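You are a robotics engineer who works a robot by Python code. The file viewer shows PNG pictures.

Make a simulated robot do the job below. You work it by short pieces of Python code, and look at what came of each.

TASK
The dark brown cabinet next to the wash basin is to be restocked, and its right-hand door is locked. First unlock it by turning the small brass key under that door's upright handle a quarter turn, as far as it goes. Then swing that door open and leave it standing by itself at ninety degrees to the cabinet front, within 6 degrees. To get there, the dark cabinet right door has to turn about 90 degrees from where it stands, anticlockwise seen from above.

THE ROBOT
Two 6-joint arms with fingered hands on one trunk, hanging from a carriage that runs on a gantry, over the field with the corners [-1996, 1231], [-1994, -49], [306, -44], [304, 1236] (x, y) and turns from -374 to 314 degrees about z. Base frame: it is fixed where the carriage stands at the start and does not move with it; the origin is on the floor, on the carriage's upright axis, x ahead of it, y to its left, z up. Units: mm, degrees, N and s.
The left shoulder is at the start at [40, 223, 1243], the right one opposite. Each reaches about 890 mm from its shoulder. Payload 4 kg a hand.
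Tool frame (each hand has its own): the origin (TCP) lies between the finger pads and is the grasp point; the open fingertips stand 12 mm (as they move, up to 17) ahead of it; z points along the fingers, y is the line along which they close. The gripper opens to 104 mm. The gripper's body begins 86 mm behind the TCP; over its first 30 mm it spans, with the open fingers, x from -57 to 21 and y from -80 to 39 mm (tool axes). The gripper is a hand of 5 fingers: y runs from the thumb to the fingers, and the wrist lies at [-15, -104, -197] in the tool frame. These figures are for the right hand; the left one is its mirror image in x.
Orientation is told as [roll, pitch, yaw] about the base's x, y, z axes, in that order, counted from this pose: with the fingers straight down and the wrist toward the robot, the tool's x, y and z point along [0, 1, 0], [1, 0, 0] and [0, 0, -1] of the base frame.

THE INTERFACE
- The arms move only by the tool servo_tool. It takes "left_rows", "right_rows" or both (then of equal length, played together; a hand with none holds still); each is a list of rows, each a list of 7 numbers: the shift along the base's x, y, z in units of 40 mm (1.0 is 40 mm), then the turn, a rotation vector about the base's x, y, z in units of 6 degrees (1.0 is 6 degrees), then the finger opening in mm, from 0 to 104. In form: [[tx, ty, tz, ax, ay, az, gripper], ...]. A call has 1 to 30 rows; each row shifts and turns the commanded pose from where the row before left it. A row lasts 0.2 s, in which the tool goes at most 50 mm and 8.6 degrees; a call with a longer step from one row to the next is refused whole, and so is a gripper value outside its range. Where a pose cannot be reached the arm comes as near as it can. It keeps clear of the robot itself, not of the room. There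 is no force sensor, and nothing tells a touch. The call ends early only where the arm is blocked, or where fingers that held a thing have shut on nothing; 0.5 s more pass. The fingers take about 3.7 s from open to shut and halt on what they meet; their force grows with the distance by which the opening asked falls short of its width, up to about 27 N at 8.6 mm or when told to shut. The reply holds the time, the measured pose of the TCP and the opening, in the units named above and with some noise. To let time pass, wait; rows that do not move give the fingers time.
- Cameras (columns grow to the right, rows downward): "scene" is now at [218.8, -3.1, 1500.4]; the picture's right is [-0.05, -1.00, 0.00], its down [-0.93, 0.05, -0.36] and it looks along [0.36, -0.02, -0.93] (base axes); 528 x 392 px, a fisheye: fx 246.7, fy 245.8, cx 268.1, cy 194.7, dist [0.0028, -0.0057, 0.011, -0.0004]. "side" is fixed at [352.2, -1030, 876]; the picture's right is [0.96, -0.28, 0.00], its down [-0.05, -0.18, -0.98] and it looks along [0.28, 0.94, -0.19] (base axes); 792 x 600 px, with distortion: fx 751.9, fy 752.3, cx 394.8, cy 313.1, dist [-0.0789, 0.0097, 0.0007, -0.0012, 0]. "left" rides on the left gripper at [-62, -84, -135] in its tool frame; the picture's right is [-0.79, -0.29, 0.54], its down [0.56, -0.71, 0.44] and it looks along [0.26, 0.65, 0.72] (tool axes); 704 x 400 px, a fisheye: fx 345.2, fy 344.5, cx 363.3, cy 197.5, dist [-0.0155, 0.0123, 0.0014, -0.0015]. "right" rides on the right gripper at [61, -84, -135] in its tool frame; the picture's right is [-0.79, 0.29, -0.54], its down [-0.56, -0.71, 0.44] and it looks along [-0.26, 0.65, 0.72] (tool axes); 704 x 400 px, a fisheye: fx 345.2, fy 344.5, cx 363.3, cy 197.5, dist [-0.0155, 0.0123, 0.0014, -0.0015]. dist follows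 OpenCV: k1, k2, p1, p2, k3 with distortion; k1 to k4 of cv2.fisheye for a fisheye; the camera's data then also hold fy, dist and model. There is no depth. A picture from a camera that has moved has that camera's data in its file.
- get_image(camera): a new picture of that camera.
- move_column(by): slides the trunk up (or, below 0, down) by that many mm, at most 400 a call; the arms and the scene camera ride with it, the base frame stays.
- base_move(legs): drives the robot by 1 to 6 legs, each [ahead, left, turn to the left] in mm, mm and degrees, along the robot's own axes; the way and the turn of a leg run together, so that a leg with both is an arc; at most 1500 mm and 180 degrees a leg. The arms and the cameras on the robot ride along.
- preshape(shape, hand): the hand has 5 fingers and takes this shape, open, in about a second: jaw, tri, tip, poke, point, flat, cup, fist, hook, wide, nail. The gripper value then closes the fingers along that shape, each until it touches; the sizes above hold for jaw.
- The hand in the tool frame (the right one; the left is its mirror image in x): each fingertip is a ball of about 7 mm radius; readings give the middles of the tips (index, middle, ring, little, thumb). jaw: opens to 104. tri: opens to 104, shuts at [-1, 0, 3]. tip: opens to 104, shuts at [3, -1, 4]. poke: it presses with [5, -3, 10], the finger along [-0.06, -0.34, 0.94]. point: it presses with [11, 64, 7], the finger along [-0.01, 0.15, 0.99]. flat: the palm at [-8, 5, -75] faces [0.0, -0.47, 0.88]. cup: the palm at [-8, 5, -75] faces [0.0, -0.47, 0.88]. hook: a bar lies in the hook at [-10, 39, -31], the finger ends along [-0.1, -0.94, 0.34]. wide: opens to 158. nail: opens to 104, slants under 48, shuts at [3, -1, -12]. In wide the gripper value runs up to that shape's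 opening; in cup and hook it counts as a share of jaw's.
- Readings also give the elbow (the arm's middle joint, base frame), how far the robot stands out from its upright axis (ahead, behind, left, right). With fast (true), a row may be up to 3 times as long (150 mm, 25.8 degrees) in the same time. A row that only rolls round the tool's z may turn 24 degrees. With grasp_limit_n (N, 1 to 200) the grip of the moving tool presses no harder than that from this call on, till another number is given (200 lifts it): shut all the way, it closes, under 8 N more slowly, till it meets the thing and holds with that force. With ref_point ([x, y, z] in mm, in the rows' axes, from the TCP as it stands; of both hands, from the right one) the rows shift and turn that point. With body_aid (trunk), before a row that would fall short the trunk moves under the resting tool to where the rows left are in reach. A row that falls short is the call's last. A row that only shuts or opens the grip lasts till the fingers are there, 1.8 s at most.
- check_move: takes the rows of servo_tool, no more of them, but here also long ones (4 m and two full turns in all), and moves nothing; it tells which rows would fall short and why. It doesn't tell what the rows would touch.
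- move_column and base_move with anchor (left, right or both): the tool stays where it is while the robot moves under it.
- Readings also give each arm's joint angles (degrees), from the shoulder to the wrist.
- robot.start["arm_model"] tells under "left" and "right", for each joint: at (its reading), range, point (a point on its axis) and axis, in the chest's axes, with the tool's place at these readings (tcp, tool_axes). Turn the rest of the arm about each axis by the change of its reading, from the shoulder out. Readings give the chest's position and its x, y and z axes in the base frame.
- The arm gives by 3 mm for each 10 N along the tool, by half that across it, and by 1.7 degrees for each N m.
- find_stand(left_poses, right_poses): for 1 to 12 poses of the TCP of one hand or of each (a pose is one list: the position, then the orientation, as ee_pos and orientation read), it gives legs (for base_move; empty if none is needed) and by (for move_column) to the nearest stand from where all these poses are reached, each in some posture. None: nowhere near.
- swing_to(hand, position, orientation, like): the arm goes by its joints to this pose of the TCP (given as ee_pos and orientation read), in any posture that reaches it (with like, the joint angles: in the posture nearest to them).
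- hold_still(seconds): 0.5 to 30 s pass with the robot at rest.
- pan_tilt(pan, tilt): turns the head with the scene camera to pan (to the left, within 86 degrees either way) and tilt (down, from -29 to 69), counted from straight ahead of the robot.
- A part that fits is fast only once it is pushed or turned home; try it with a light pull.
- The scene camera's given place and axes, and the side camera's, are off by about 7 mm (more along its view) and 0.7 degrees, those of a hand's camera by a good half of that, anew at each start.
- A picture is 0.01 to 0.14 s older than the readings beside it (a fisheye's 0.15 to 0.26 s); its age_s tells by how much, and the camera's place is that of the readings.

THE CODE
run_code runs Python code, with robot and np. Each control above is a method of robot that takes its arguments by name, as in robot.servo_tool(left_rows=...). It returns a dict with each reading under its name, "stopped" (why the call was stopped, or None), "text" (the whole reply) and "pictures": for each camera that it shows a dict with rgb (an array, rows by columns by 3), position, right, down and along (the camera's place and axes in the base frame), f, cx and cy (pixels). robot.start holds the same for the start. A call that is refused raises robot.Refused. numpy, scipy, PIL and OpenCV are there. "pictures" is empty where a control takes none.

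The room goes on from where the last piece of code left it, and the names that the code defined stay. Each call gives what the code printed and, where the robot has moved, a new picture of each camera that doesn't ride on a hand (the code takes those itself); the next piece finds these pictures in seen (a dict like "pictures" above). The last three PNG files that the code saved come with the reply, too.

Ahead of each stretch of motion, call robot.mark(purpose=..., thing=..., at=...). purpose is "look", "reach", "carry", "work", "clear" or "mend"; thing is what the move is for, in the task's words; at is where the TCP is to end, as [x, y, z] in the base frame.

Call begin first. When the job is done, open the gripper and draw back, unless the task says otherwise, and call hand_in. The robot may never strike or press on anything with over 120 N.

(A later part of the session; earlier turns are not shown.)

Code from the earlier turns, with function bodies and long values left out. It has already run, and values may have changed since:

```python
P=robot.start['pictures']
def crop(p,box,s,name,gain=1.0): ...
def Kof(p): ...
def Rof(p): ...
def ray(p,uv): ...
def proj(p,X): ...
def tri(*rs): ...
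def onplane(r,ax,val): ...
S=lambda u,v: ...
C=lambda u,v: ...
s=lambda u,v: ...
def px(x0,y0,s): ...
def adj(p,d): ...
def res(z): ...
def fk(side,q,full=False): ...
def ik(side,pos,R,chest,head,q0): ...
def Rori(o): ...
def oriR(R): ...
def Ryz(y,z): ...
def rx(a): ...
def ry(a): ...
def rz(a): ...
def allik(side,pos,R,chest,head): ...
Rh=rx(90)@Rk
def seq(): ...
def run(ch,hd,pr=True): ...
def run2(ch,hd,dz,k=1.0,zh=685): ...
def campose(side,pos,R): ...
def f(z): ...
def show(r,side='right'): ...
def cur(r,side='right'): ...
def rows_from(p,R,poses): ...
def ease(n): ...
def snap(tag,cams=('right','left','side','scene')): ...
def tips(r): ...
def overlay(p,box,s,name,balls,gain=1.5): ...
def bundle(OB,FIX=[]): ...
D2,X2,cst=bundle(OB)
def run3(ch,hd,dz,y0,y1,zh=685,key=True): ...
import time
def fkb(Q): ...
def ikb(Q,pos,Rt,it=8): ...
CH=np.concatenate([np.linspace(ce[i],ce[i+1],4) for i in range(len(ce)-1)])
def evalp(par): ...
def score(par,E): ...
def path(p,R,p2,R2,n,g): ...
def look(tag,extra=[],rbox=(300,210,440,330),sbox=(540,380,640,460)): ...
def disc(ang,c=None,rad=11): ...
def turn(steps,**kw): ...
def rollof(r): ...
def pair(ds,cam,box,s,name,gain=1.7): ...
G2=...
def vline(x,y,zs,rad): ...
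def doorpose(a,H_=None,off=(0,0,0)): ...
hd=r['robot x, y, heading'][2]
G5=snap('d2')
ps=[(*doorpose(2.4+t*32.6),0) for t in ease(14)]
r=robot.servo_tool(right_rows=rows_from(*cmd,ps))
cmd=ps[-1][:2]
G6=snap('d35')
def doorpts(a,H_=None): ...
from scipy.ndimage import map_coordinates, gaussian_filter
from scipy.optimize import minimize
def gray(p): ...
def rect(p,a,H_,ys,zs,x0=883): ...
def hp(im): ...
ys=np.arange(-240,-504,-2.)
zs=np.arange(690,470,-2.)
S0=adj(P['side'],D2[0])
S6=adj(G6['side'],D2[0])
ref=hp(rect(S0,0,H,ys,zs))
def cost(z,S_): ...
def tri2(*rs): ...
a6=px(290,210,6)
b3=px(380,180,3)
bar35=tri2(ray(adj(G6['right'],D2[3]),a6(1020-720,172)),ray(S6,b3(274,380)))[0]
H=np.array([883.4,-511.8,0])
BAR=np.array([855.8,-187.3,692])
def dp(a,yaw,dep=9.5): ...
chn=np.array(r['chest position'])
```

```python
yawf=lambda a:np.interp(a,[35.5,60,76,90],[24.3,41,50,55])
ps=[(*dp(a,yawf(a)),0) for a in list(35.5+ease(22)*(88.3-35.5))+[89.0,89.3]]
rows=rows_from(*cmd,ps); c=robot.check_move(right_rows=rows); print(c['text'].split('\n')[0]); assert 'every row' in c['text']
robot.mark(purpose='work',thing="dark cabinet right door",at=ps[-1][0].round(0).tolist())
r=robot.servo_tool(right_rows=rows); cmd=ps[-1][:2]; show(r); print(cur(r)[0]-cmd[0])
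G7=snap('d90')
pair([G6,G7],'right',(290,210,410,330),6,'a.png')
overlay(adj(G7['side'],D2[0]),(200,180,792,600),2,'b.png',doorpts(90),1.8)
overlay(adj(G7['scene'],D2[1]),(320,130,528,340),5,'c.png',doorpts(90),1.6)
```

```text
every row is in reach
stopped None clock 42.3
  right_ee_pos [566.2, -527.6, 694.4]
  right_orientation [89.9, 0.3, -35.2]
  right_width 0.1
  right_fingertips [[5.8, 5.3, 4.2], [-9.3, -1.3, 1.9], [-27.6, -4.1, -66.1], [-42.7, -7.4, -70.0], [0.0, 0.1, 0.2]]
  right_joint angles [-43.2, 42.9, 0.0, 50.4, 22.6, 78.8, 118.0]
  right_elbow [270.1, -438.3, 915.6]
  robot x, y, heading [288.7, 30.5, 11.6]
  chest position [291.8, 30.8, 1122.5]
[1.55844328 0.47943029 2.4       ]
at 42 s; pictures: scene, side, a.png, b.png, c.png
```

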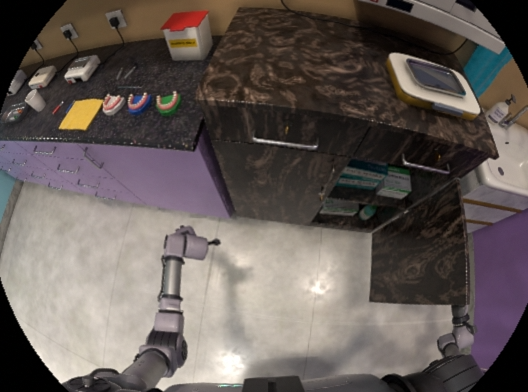

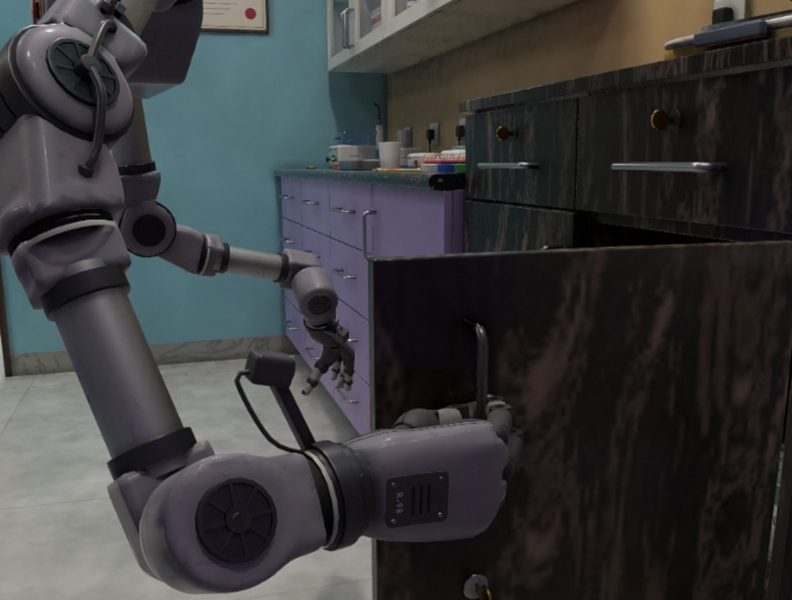

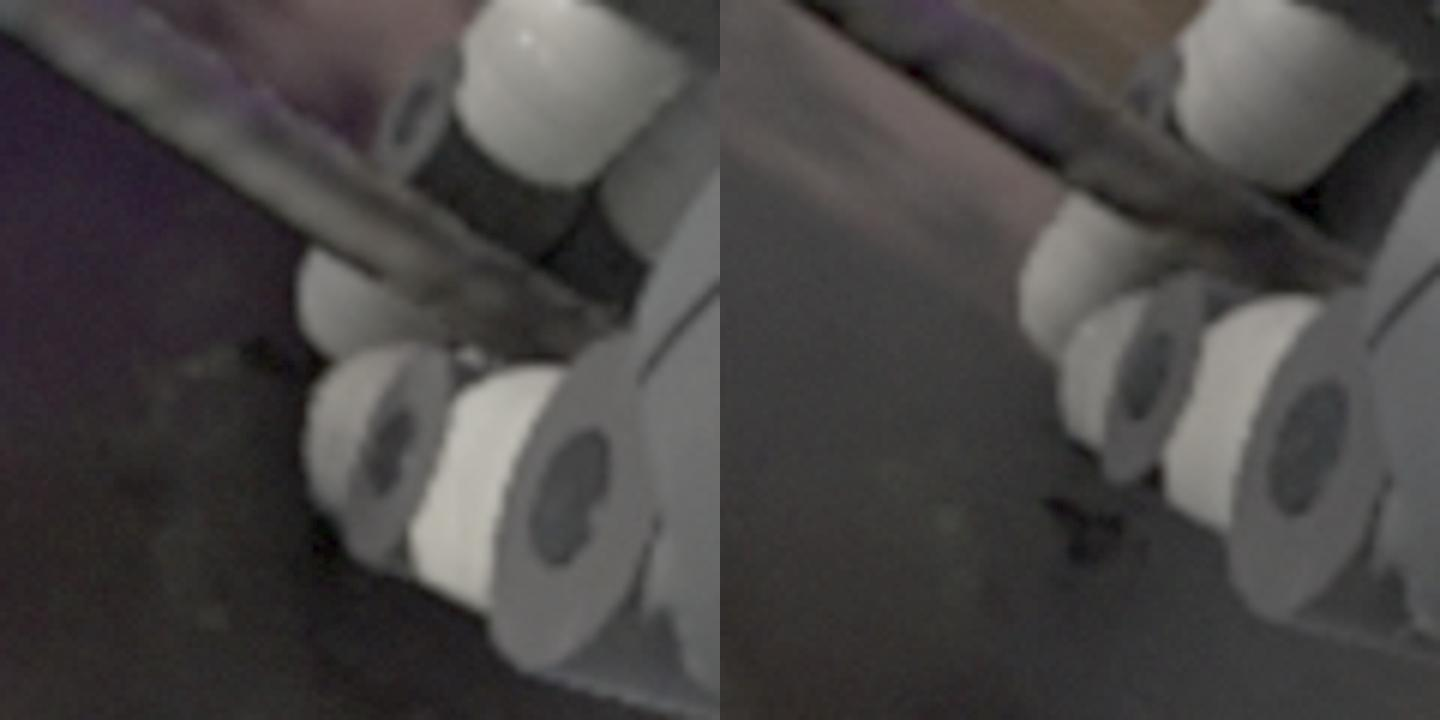

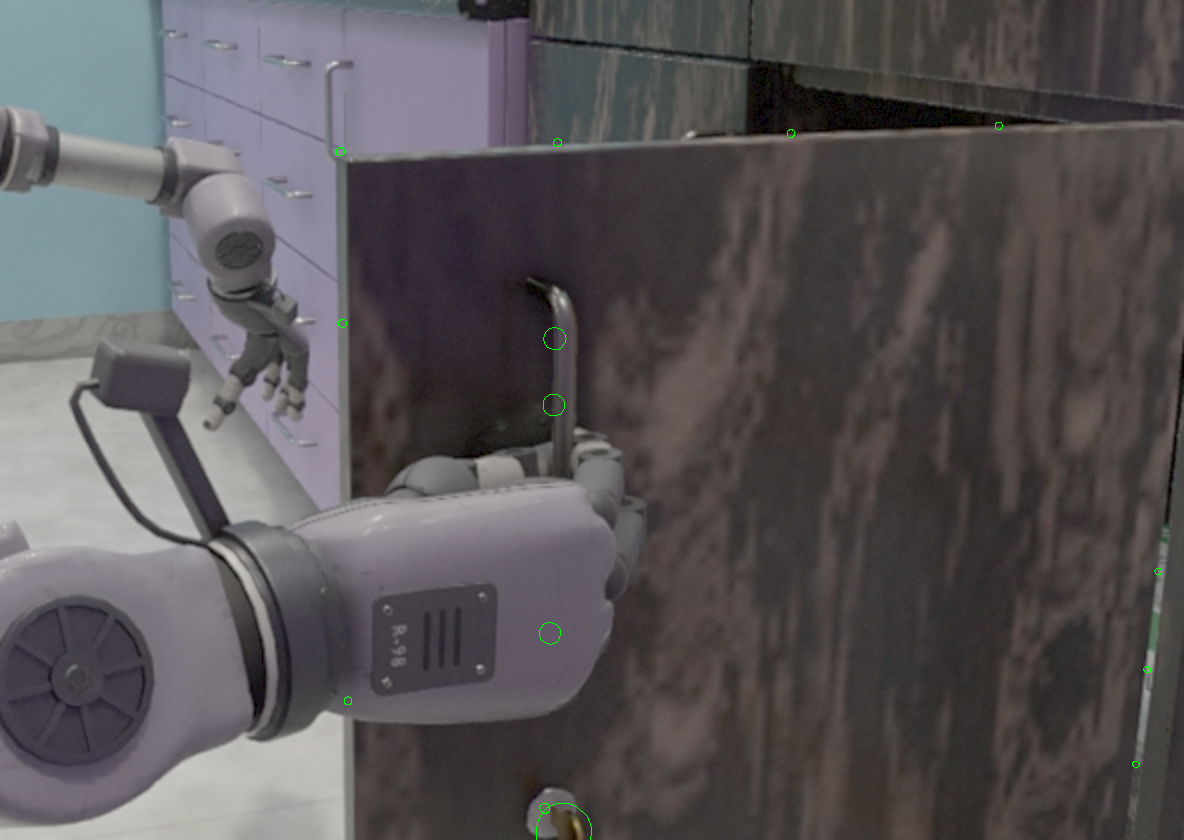

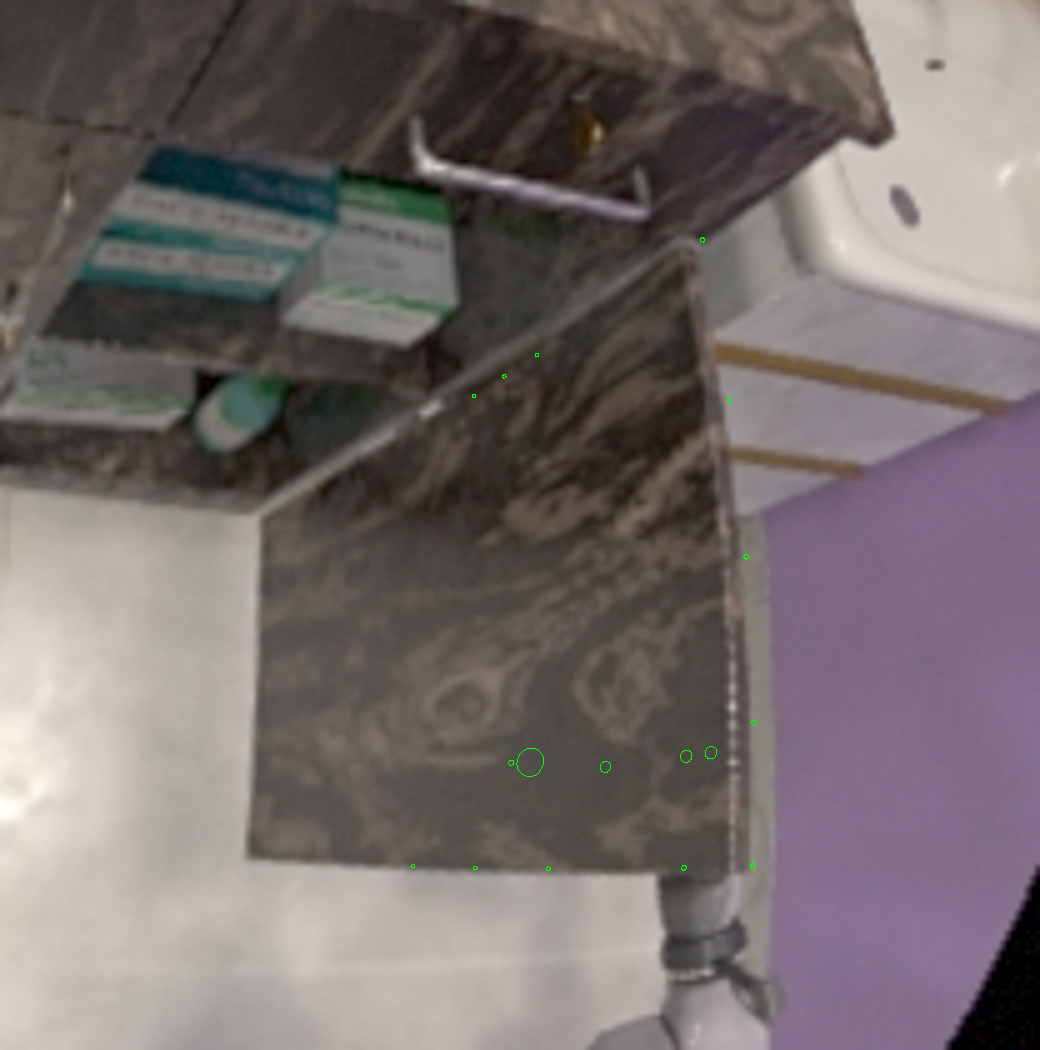

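```python
ys=np.arange(-260,-504,-2.);zs=np.arange(795,560,-2.)
ref=hp(rect(S0,0,H,ys,zs))
def fitdoor(d):
    S_=adj(d['side'],D2[0]); z0=[883.4,-511.8,90.5]
    s_=minimize(cost,z0,args=(S_,),method='Nelder-Mead',options=dict(initial_simplex=np.array(z0)+np.array([[0,0,0],[3,0,0],[0,3,0],[0,0,.6]]),xatol=.05,fatol=1e-4)); return s_.x.round(1),round(s_.fun,3)
print(fitdoor(G7))
b2=px(200,180,2); p,R=cur(r)
bar90=tri2(ray(adj(G7['right'],D2[3]),a6(1060-720,122)),ray(adj(G7['side'],D2[0]),b2(565,400)))[0];print(bar90,(bar90+[0,0,694]-p)@R)
p0,R0_=cmd
rel=[(p0+R0_@[0,y,z],R0_,g) for y,z,g in [(.3,-.3,5),(1,-.8,10),(2.5,-1.8,15),(4.5,-3,20),(6.5,-5,25),(8,-8,30),(9,-14,34),(10,-23,38)]]
pe=np.array([565,-640,750.]); Re=rz(46)@Rh
pa=rel[-1][0]; pb=pa+R0_@[0,0,-40]
for t in (.14,.29,.45,.61,.76,.88,.96,1.):
    rel.append(((1-t)**2*pa+2*t*(1-t)*pb+t*t*pe,rz(54.7+(46-54.7)*t)@Rh,round(38+32*t)))
q=r['right_joint angles']
for pp,RR,g in rel:
    q,e=ik('right',pp,RR,chn,hd,q); pts=fk('right',q,True)[2]@rz(hd).T+chn
    th=pp+(p-p0)+RR@[0,-(g/2+7.5),3]; fi=pp+(p-p0)+RR@[0,(g/2+7),4]
    print(pp.round(0),q.round(0),round(e,1),np.linalg.norm(CH-pts[3],axis=1).min().round(0),'thumb-bar',round(np.linalg.norm((th-bar90)[:2])-11,1),'thumb-door',round(bar90[1]+27.2-th[1]-7,1),'finger-bar',round(np.linalg.norm((fi-bar90)[:2])-11,1))
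rows=rows_from(*cmd,rel); print(robot.check_move(right_rows=rows)['text'])
```

```text
(array([ 882.9, -511.7,   91.3]), np.float64(-0.98))
[ 562.8 -543.1    0. ] [ -0.39328573   6.15841824 -14.62495166]
[ 565. -528.  692.] [-42.  42.   0.  48.  22.  80. 118.] 0.0 128.0 thumb-bar 12.5 thumb-door -3.1 finger-bar 7.7
[ 565. -529.  692.] [-42.  42.   0.  48.  22.  80. 119.] 0.0 129.0 thumb-bar 13.4 thumb-door -3.7 finger-bar 8.1
[ 566. -531.  692.] [-41.  42.   0.  47.  21.  80. 119.] 0.0 130.0 thumb-bar 13.5 thumb-door -3.5 finger-bar 9.0
[ 567. -533.  692.] [-41.  42.   0.  46.  21.  81. 119.] 0.0 132.0 thumb-bar 13.1 thumb-door -2.8 finger-bar 10.9
[ 567. -536.  692.] [-40.  42.   0.  45.  21.  81. 120.] 0.0 135.0 thumb-bar 12.4 thumb-door -1.5 finger-bar 13.1
[ 567. -539.  692.] [-39.  42.   0.  43.  20.  82. 121.] 0.0 137.0 thumb-bar 11.8 thumb-door 0.4 finger-bar 15.1
[ 564. -545.  692.] [-37.  42.   0.  39.  19.  84. 122.] 0.0 142.0 thumb-bar 11.0 thumb-door 4.7 finger-bar 16.2
[ 560. -553.  692.] [-34.  41.   0.  33.  17.  87. 124.] 0.0 152.0 thumb-bar 12.3 thumb-door 11.5 finger-bar 19.2
[ 554. -562.  693.] [-33.  41.   0.  30.  17.  89. 125.] 0.0 157.0 thumb-bar 17.3 thumb-door 19.5 finger-bar 25.7
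[ 550. -573.  697.] [-31.  41.   0.  26.  17.  91. 126.] 0.0 162.0 thumb-bar 23.5 thumb-door 28.7 finger-bar 37.1
[ 549. -586.  704.] [-31.  42.   0.  24.  18.  91. 128.] 0.0 163.0 thumb-bar 30.0 thumb-door 39.6 finger-bar 51.8
[ 551. -601.  714.] [-31.  43.   0.  24.  20.  91. 129.] 0.0 159.0 thumb-bar 36.9 thumb-door 51.3 finger-bar 68.9
[ 554. -615.  726.] [-33.  45.   0.  25.  23.  89. 129.] 0.0 150.0 thumb-bar 44.0 thumb-door 63.7 finger-bar 85.9
[ 559. -627.  737.] [-35.  46.   0.  28.  26.  87. 130.] 0.0 142.0 thumb-bar 50.6 thumb-door 74.0 finger-bar 100.9
[ 563. -636.  745.] [-37.  48.   0.  30.  28.  86. 130.] 0.0 137.0 thumb-bar 55.5 thumb-door 81.1 finger-bar 111.7
[ 565. -640.  750.] [-37.  48.   0.  30.  29.  85. 130.] 0.0 134.0 thumb-bar 58.3 thumb-door 84.9 finger-bar 117.1
every row is in reach
right fingertips at the last pose, as now bent (base frame): [[572.0, -642.0, 757.0], [565.0, -639.0, 741.0], [516.0, -685.0, 724.0], [511.0, -686.0, 709.0], [565.0, -641.0, 751.0]]
at 42 s; pictures: scene, side
```

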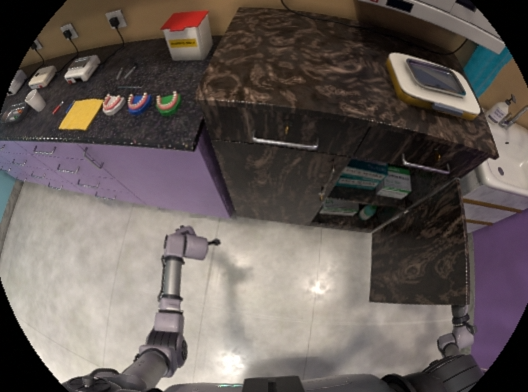

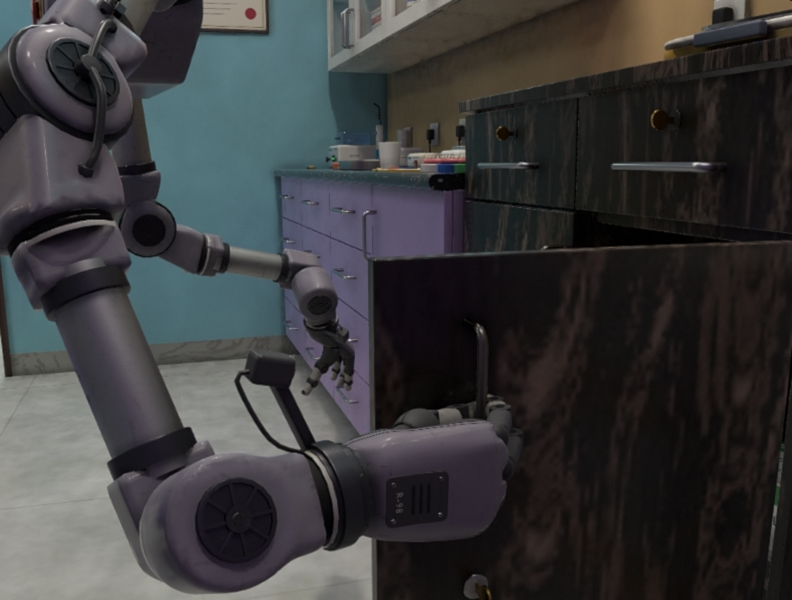

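```python
rel=[(p0+R0_@[0,y,z],R0_,g) for y,z,g in [(1,-.7,5),(3.5,-2,10),(6.5,-3.5,15),(9.5,-5,20),(11.5,-7.5,25),(12.5,-11.5,30),(13,-17.5,34),(13,-26,38)]]
pa=rel[-1][0]; pb=pa+R0_@[0,0,-38]
for t in (.14,.29,.45,.61,.76,.88,.96,1.):
    rel.append(((1-t)**2*pa+2*t*(1-t)*pb+t*t*pe,rz(54.7+(46-54.7)*t)@Rh,round(38+36*t)))
rows=rows_from(*cmd,rel); c=robot.check_move(right_rows=rows); assert 'every row' in c['text'],c['text']
robot.mark(purpose='clear',thing="dark cabinet right door",at=pe.tolist())
r=robot.servo_tool(right_rows=rows); cmd=rel[-1][:2]; show(r)
G8=snap('clear'); print(fitdoor(G8),G8['g']['taken'])
time.sleep(3)
G9=snap('clear2'); print(fitdoor(G9),G9['g']['taken'])
crop(G9['right'],(0,0,704,400),2,'a.png',1.6)
crop(G9['scene'],(0,0,528,392),3,'b.png',1.2)
```

```text
stopped None clock 45.9
  right_ee_pos [563.0, -639.6, 752.2]
  right_orientation [89.7, 0.1, -43.8]
  right_width 68.6
  right_fingertips [[8.9, 42.5, 4.6], [-10.1, 43.0, 4.2], [-26.2, -7.1, -55.2], [-42.5, -9.5, -61.7], [0.1, -45.5, 2.8]]
  right_joint angles [-38.7, 48.7, 0.0, 32.1, 29.5, 84.7, 129.4]
  right_elbow [307.9, -456.6, 926.5]
  robot x, y, heading [288.7, 30.5, 11.6]
  chest position [291.2, 31.1, 1122.1]
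(array([ 882.9, -511.8,   92.7]), np.float64(-0.84)) 
(array([ 882.9, -511.7,   92.7]), np.float64(-0.84))
at 46 s; pictures: scene, side, a.png, b.png
```

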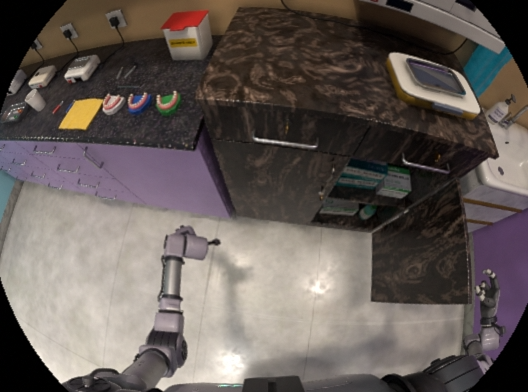

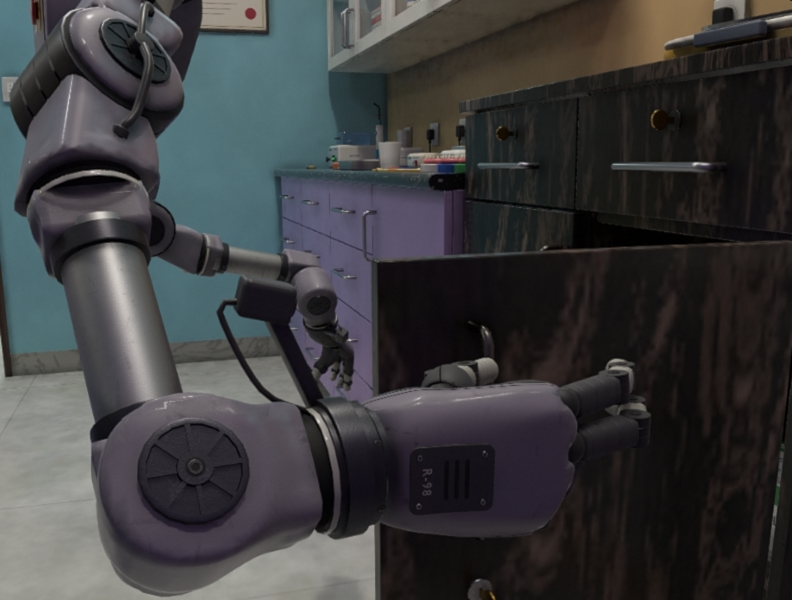

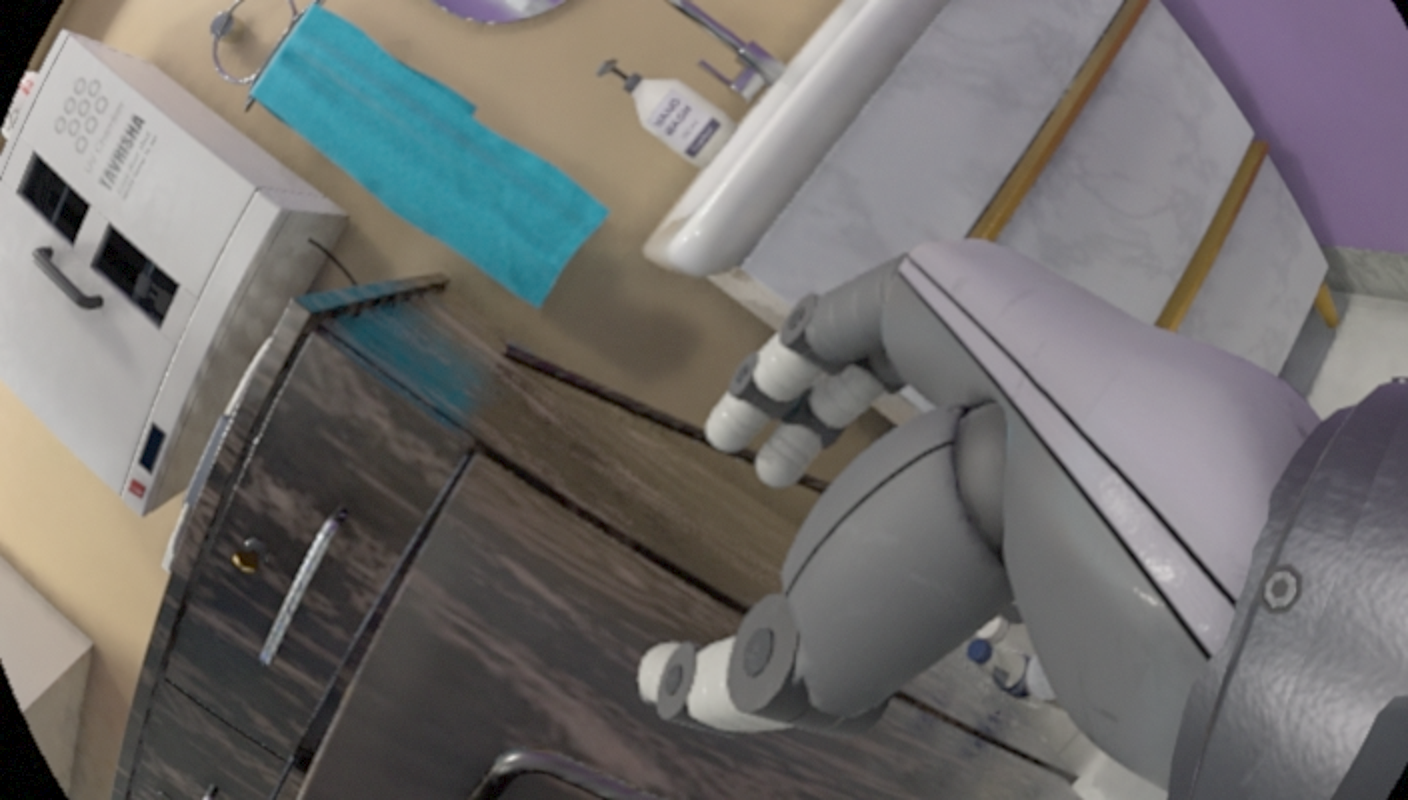

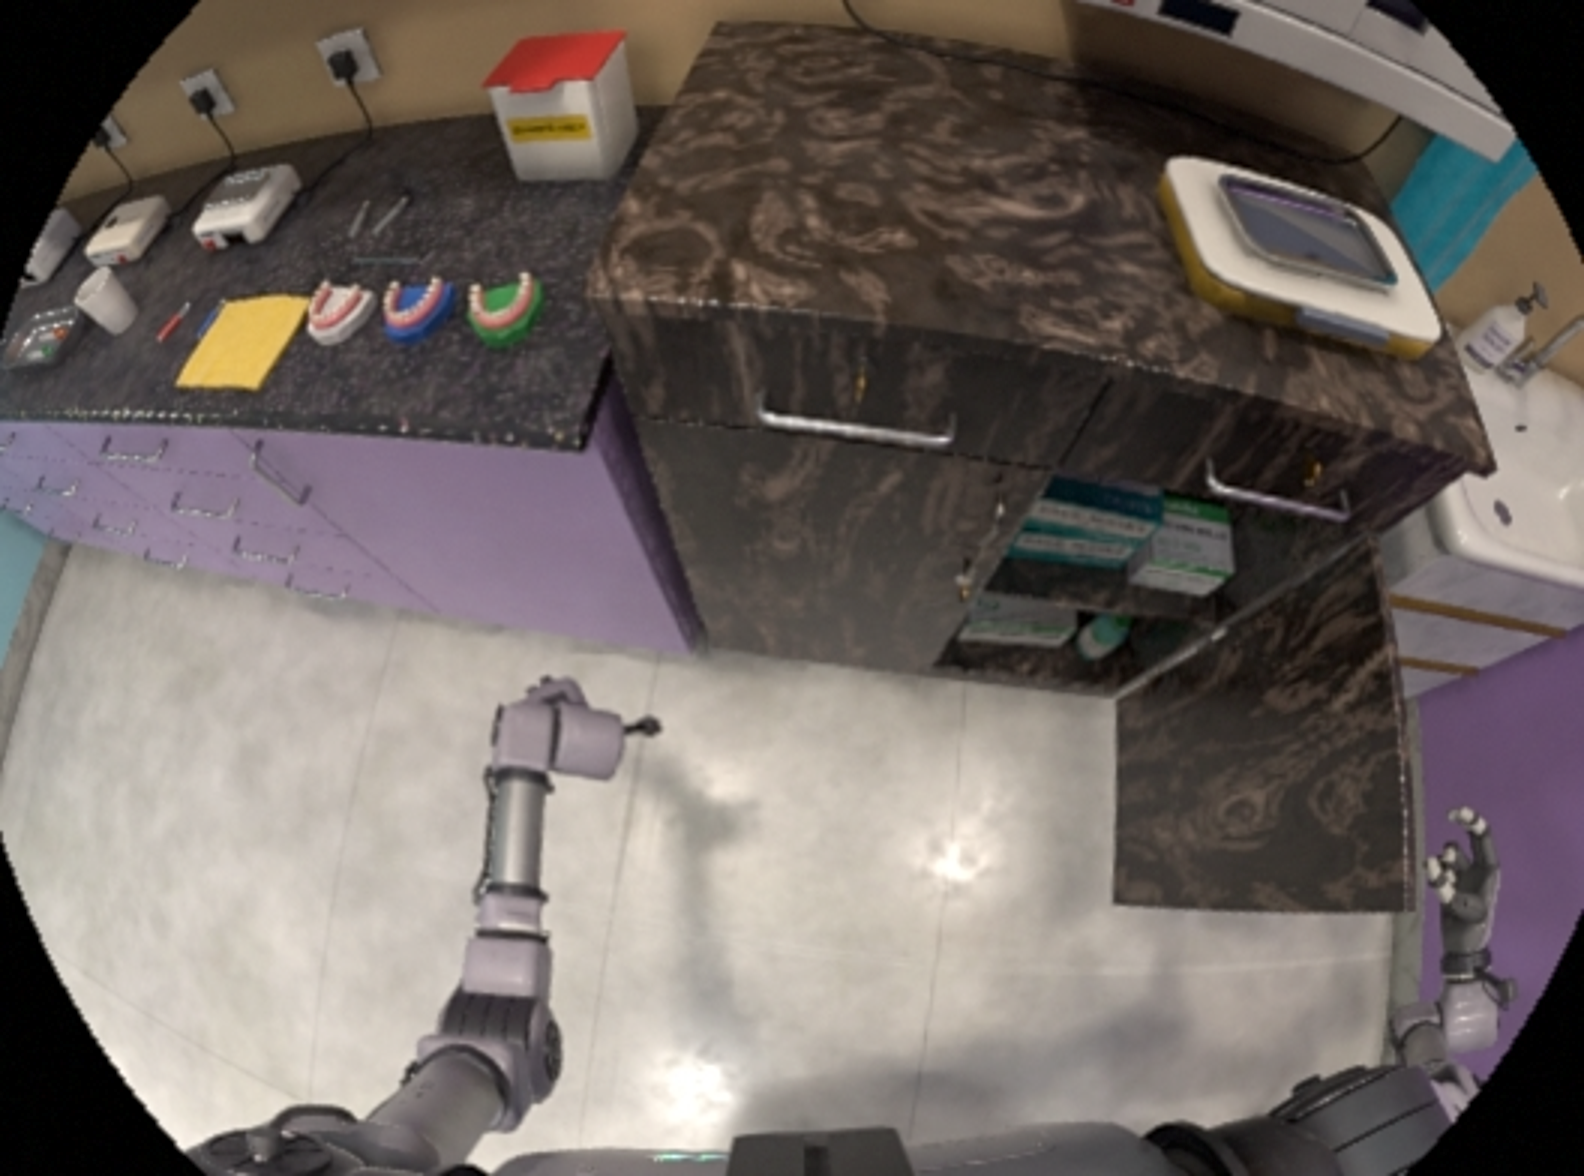

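```python
pf=np.array([580,-715,815.]); Rf=rz(33)@Rh
ps=path(*cmd,pf,Rf,7,100)
q=r['right_joint angles']; ok=True
for pp,RR,g in ps:
    q,e=ik('right',pp,RR,chn,hd,q); pts=fk('right',q,True)[2]@rz(hd).T+chn
    fa=np.linspace(pts[4],pts[5],8)
    ce_=np.linalg.norm(CH-pts[3],axis=1).min(); cf=np.linalg.norm(CH[:,None]-fa,axis=2).min()
    print(q.round(0),round(e,1),round(ce_),round(cf)); ok&=ce_>105 and cf>90 and e<1
rows=rows_from(*cmd,ps); c=robot.check_move(right_rows=rows); print(c['text'].split('\n')[0],ok)
if ok and 'every row' in c['text']:
    robot.mark(purpose='clear',thing="dark cabinet right door",at=pf.tolist())
    r=robot.servo_tool(right_rows=rows); show(r)
    G10=snap('end')
    pair([G9,G10],'scene',(350,170,500,320),5,'a.png',1.5)
    crop(G10['right'],(0,0,704,400),2,'b.png',1.6)
```

```text
[-40.  49.   0.  33.  32.  84. 129.] 0.0 128 104
[-43.  51.   0.  37.  37.  81. 128.] 0.0 120 95
[-48.  53.   0.  41.  43.  79. 126.] 0.0 112 87
[-52.  55.   0.  45.  49.  77. 124.] 0.0 103 84
[-56.  58.   0.  48.  55.  76. 122.] 0.0 99 86
[-59.  59.   0.  50.  60.  75. 121.] 0.0 100 92
[-60.  61.   0.  51.  63.  75. 121.] 0.0 102 96
every row is in reach False
at 46 s; pictures: scene, side
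```

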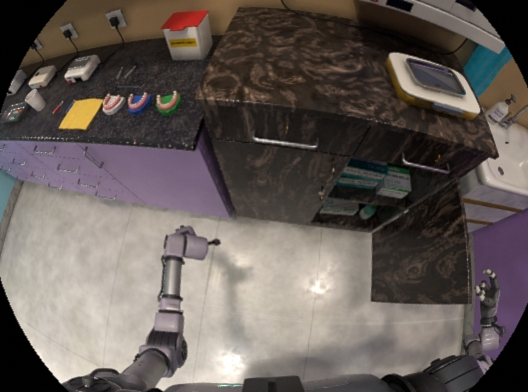

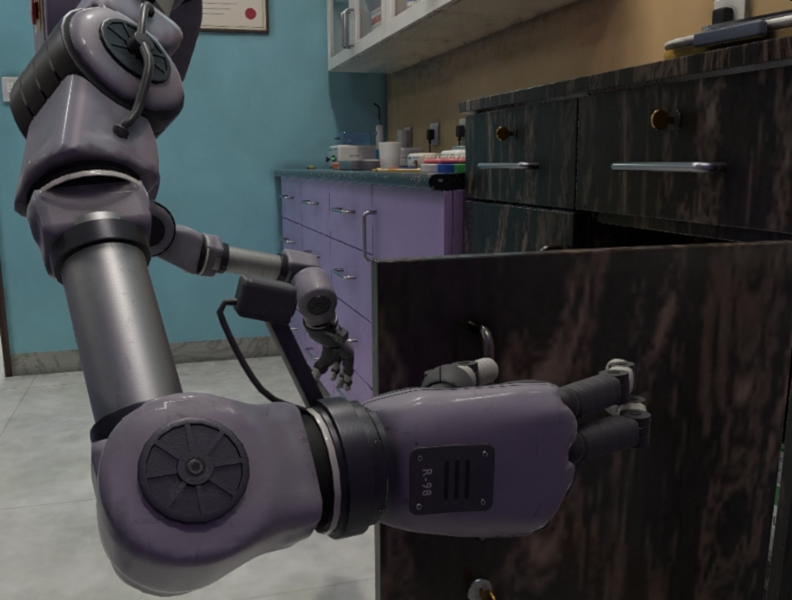

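```python
pf=np.array([615,-718,765.]); Rf=rz(28)@Rh
ps=path(*cmd,pf,Rf,7,100)
q=r['right_joint angles']; ok=True
for pp,RR,g in ps:
    q,e=ik('right',pp,RR,chn,hd,q); pts=fk('right',q,True)[2]@rz(hd).T+chn
    fa=np.linspace(pts[4],pts[5],8)
    ce_=np.linalg.norm(CH-pts[3],axis=1).min(); cf=np.linalg.norm(CH[:,None]-fa,axis=2).min()
    print(q.round(0),round(e,1),round(ce_),round(cf)); ok&=ce_>105 and cf>90 and e<1
rows=rows_from(*cmd,ps); c=robot.check_move(right_rows=rows); print(c['text'].split('\n')[0],ok)
if ok and 'every row' in c['text']:
    robot.mark(purpose='clear',thing="dark cabinet right door",at=pf.tolist())
    r=robot.servo_tool(right_rows=rows); show(r)
    G10=snap('end')
    pair([G9,G10],'scene',(350,170,500,320),5,'a.png',1.5)
    ys=np.arange(-230,-504,-2.);zs=np.arange(805,758,-2.); ref=hp(rect(S0,0,H,ys,zs))
    print(fitdoor(G9),fitdoor(G10))
```

```text
[-38.  49.   0.  31.  30.  84. 130.] 0.0 134 112
[-38.  49.   0.  32.  33.  81. 129.] 0.0 133 112
[-38.  50.   0.  34.  36.  78. 129.] 0.0 132 114
[-38.  51.   0.  35.  40.  74. 128.] 0.0 132 116
[-39.  52.   0.  37.  43.  71. 126.] 0.0 133 119
[-39.  52.   0.  37.  46.  68. 125.] 0.0 134 122
[-38.  53.   0.  38.  47.  67. 125.] 0.0 135 124
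every row is in reach True
stopped None clock 47.7
  right_ee_pos [615.7, -717.5, 765.4]
  right_orientation [89.9, -0.1, -62.1]
  right_width 97.5
  right_fingertips [[9.9, 51.8, 4.9], [-9.8, 57.2, 4.5], [-26.2, -7.1, -55.2], [-42.5, -9.5, -61.7], [0.8, -58.1, 0.8]]
  right_joint angles [-39.3, 53.3, 0.0, 39.5, 48.3, 66.3, 123.9]
  right_elbow [322.6, -470.8, 941.9]
  robot x, y, heading [288.7, 30.5, 11.6]
  chest position [291.2, 31.0, 1122.1]
(array([ 882.8, -513.9,   93. ]), np.float64(-0.954)) (array([ 882.8, -513.5,   93. ]), np.float64(-0.955))
at 48 s; pictures: scene, side, a.png
```

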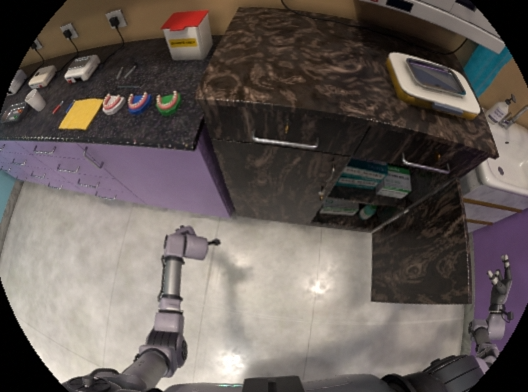

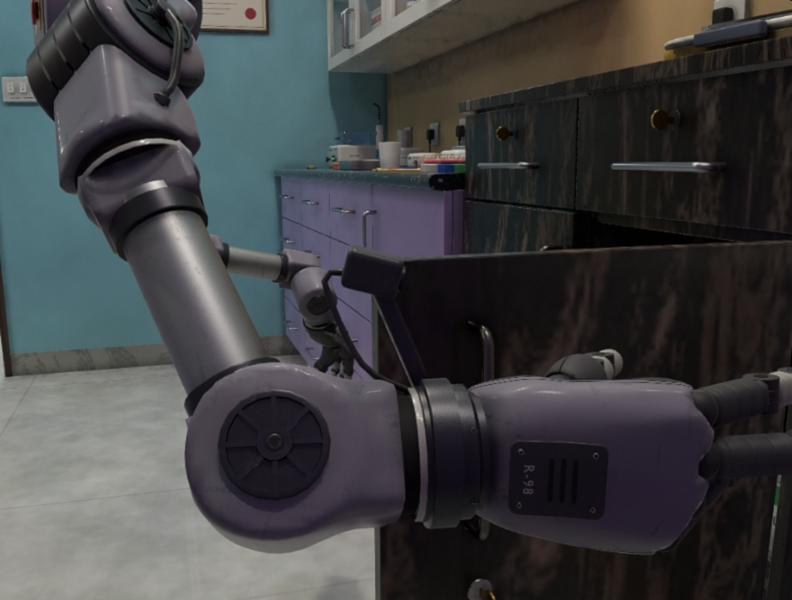

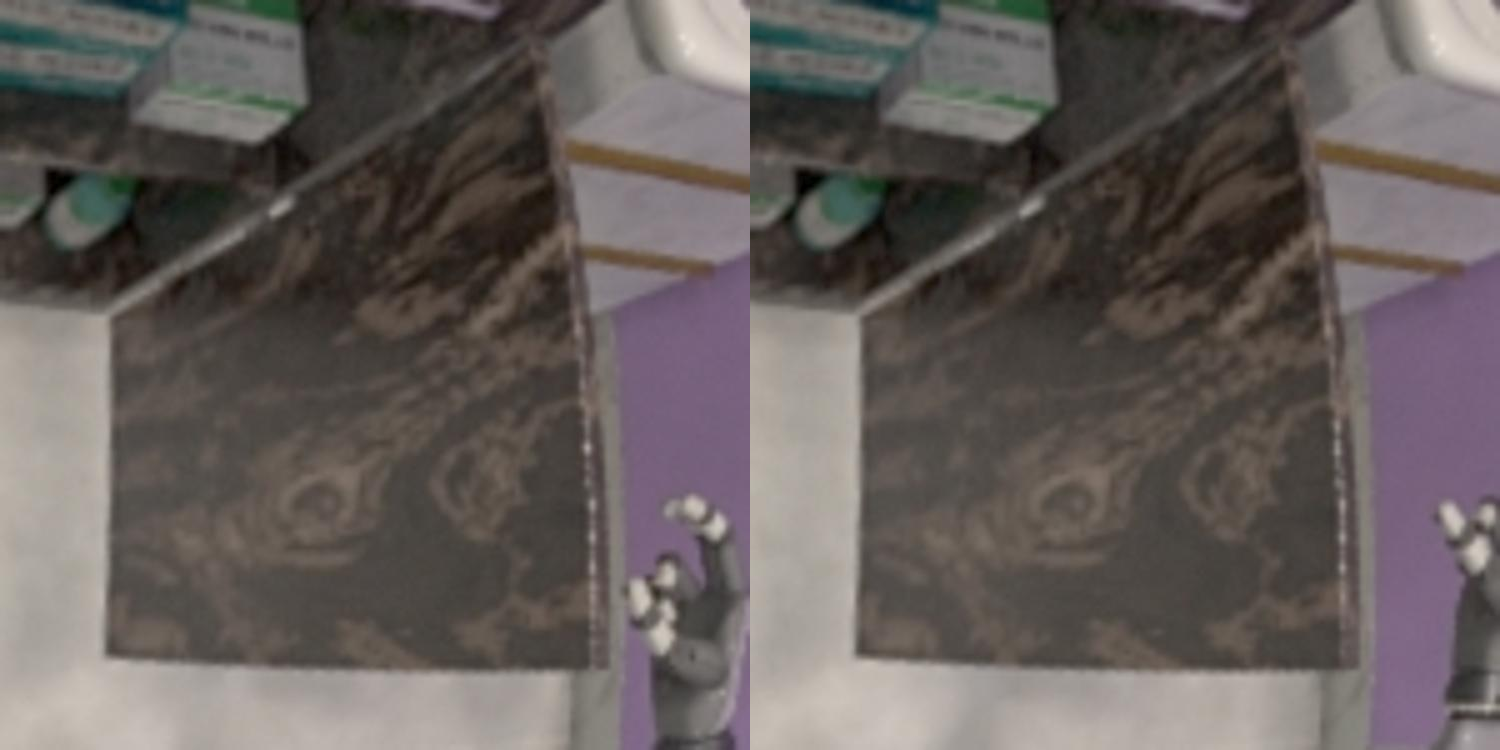

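Request:
hand_in()

```text
Handed in.
```

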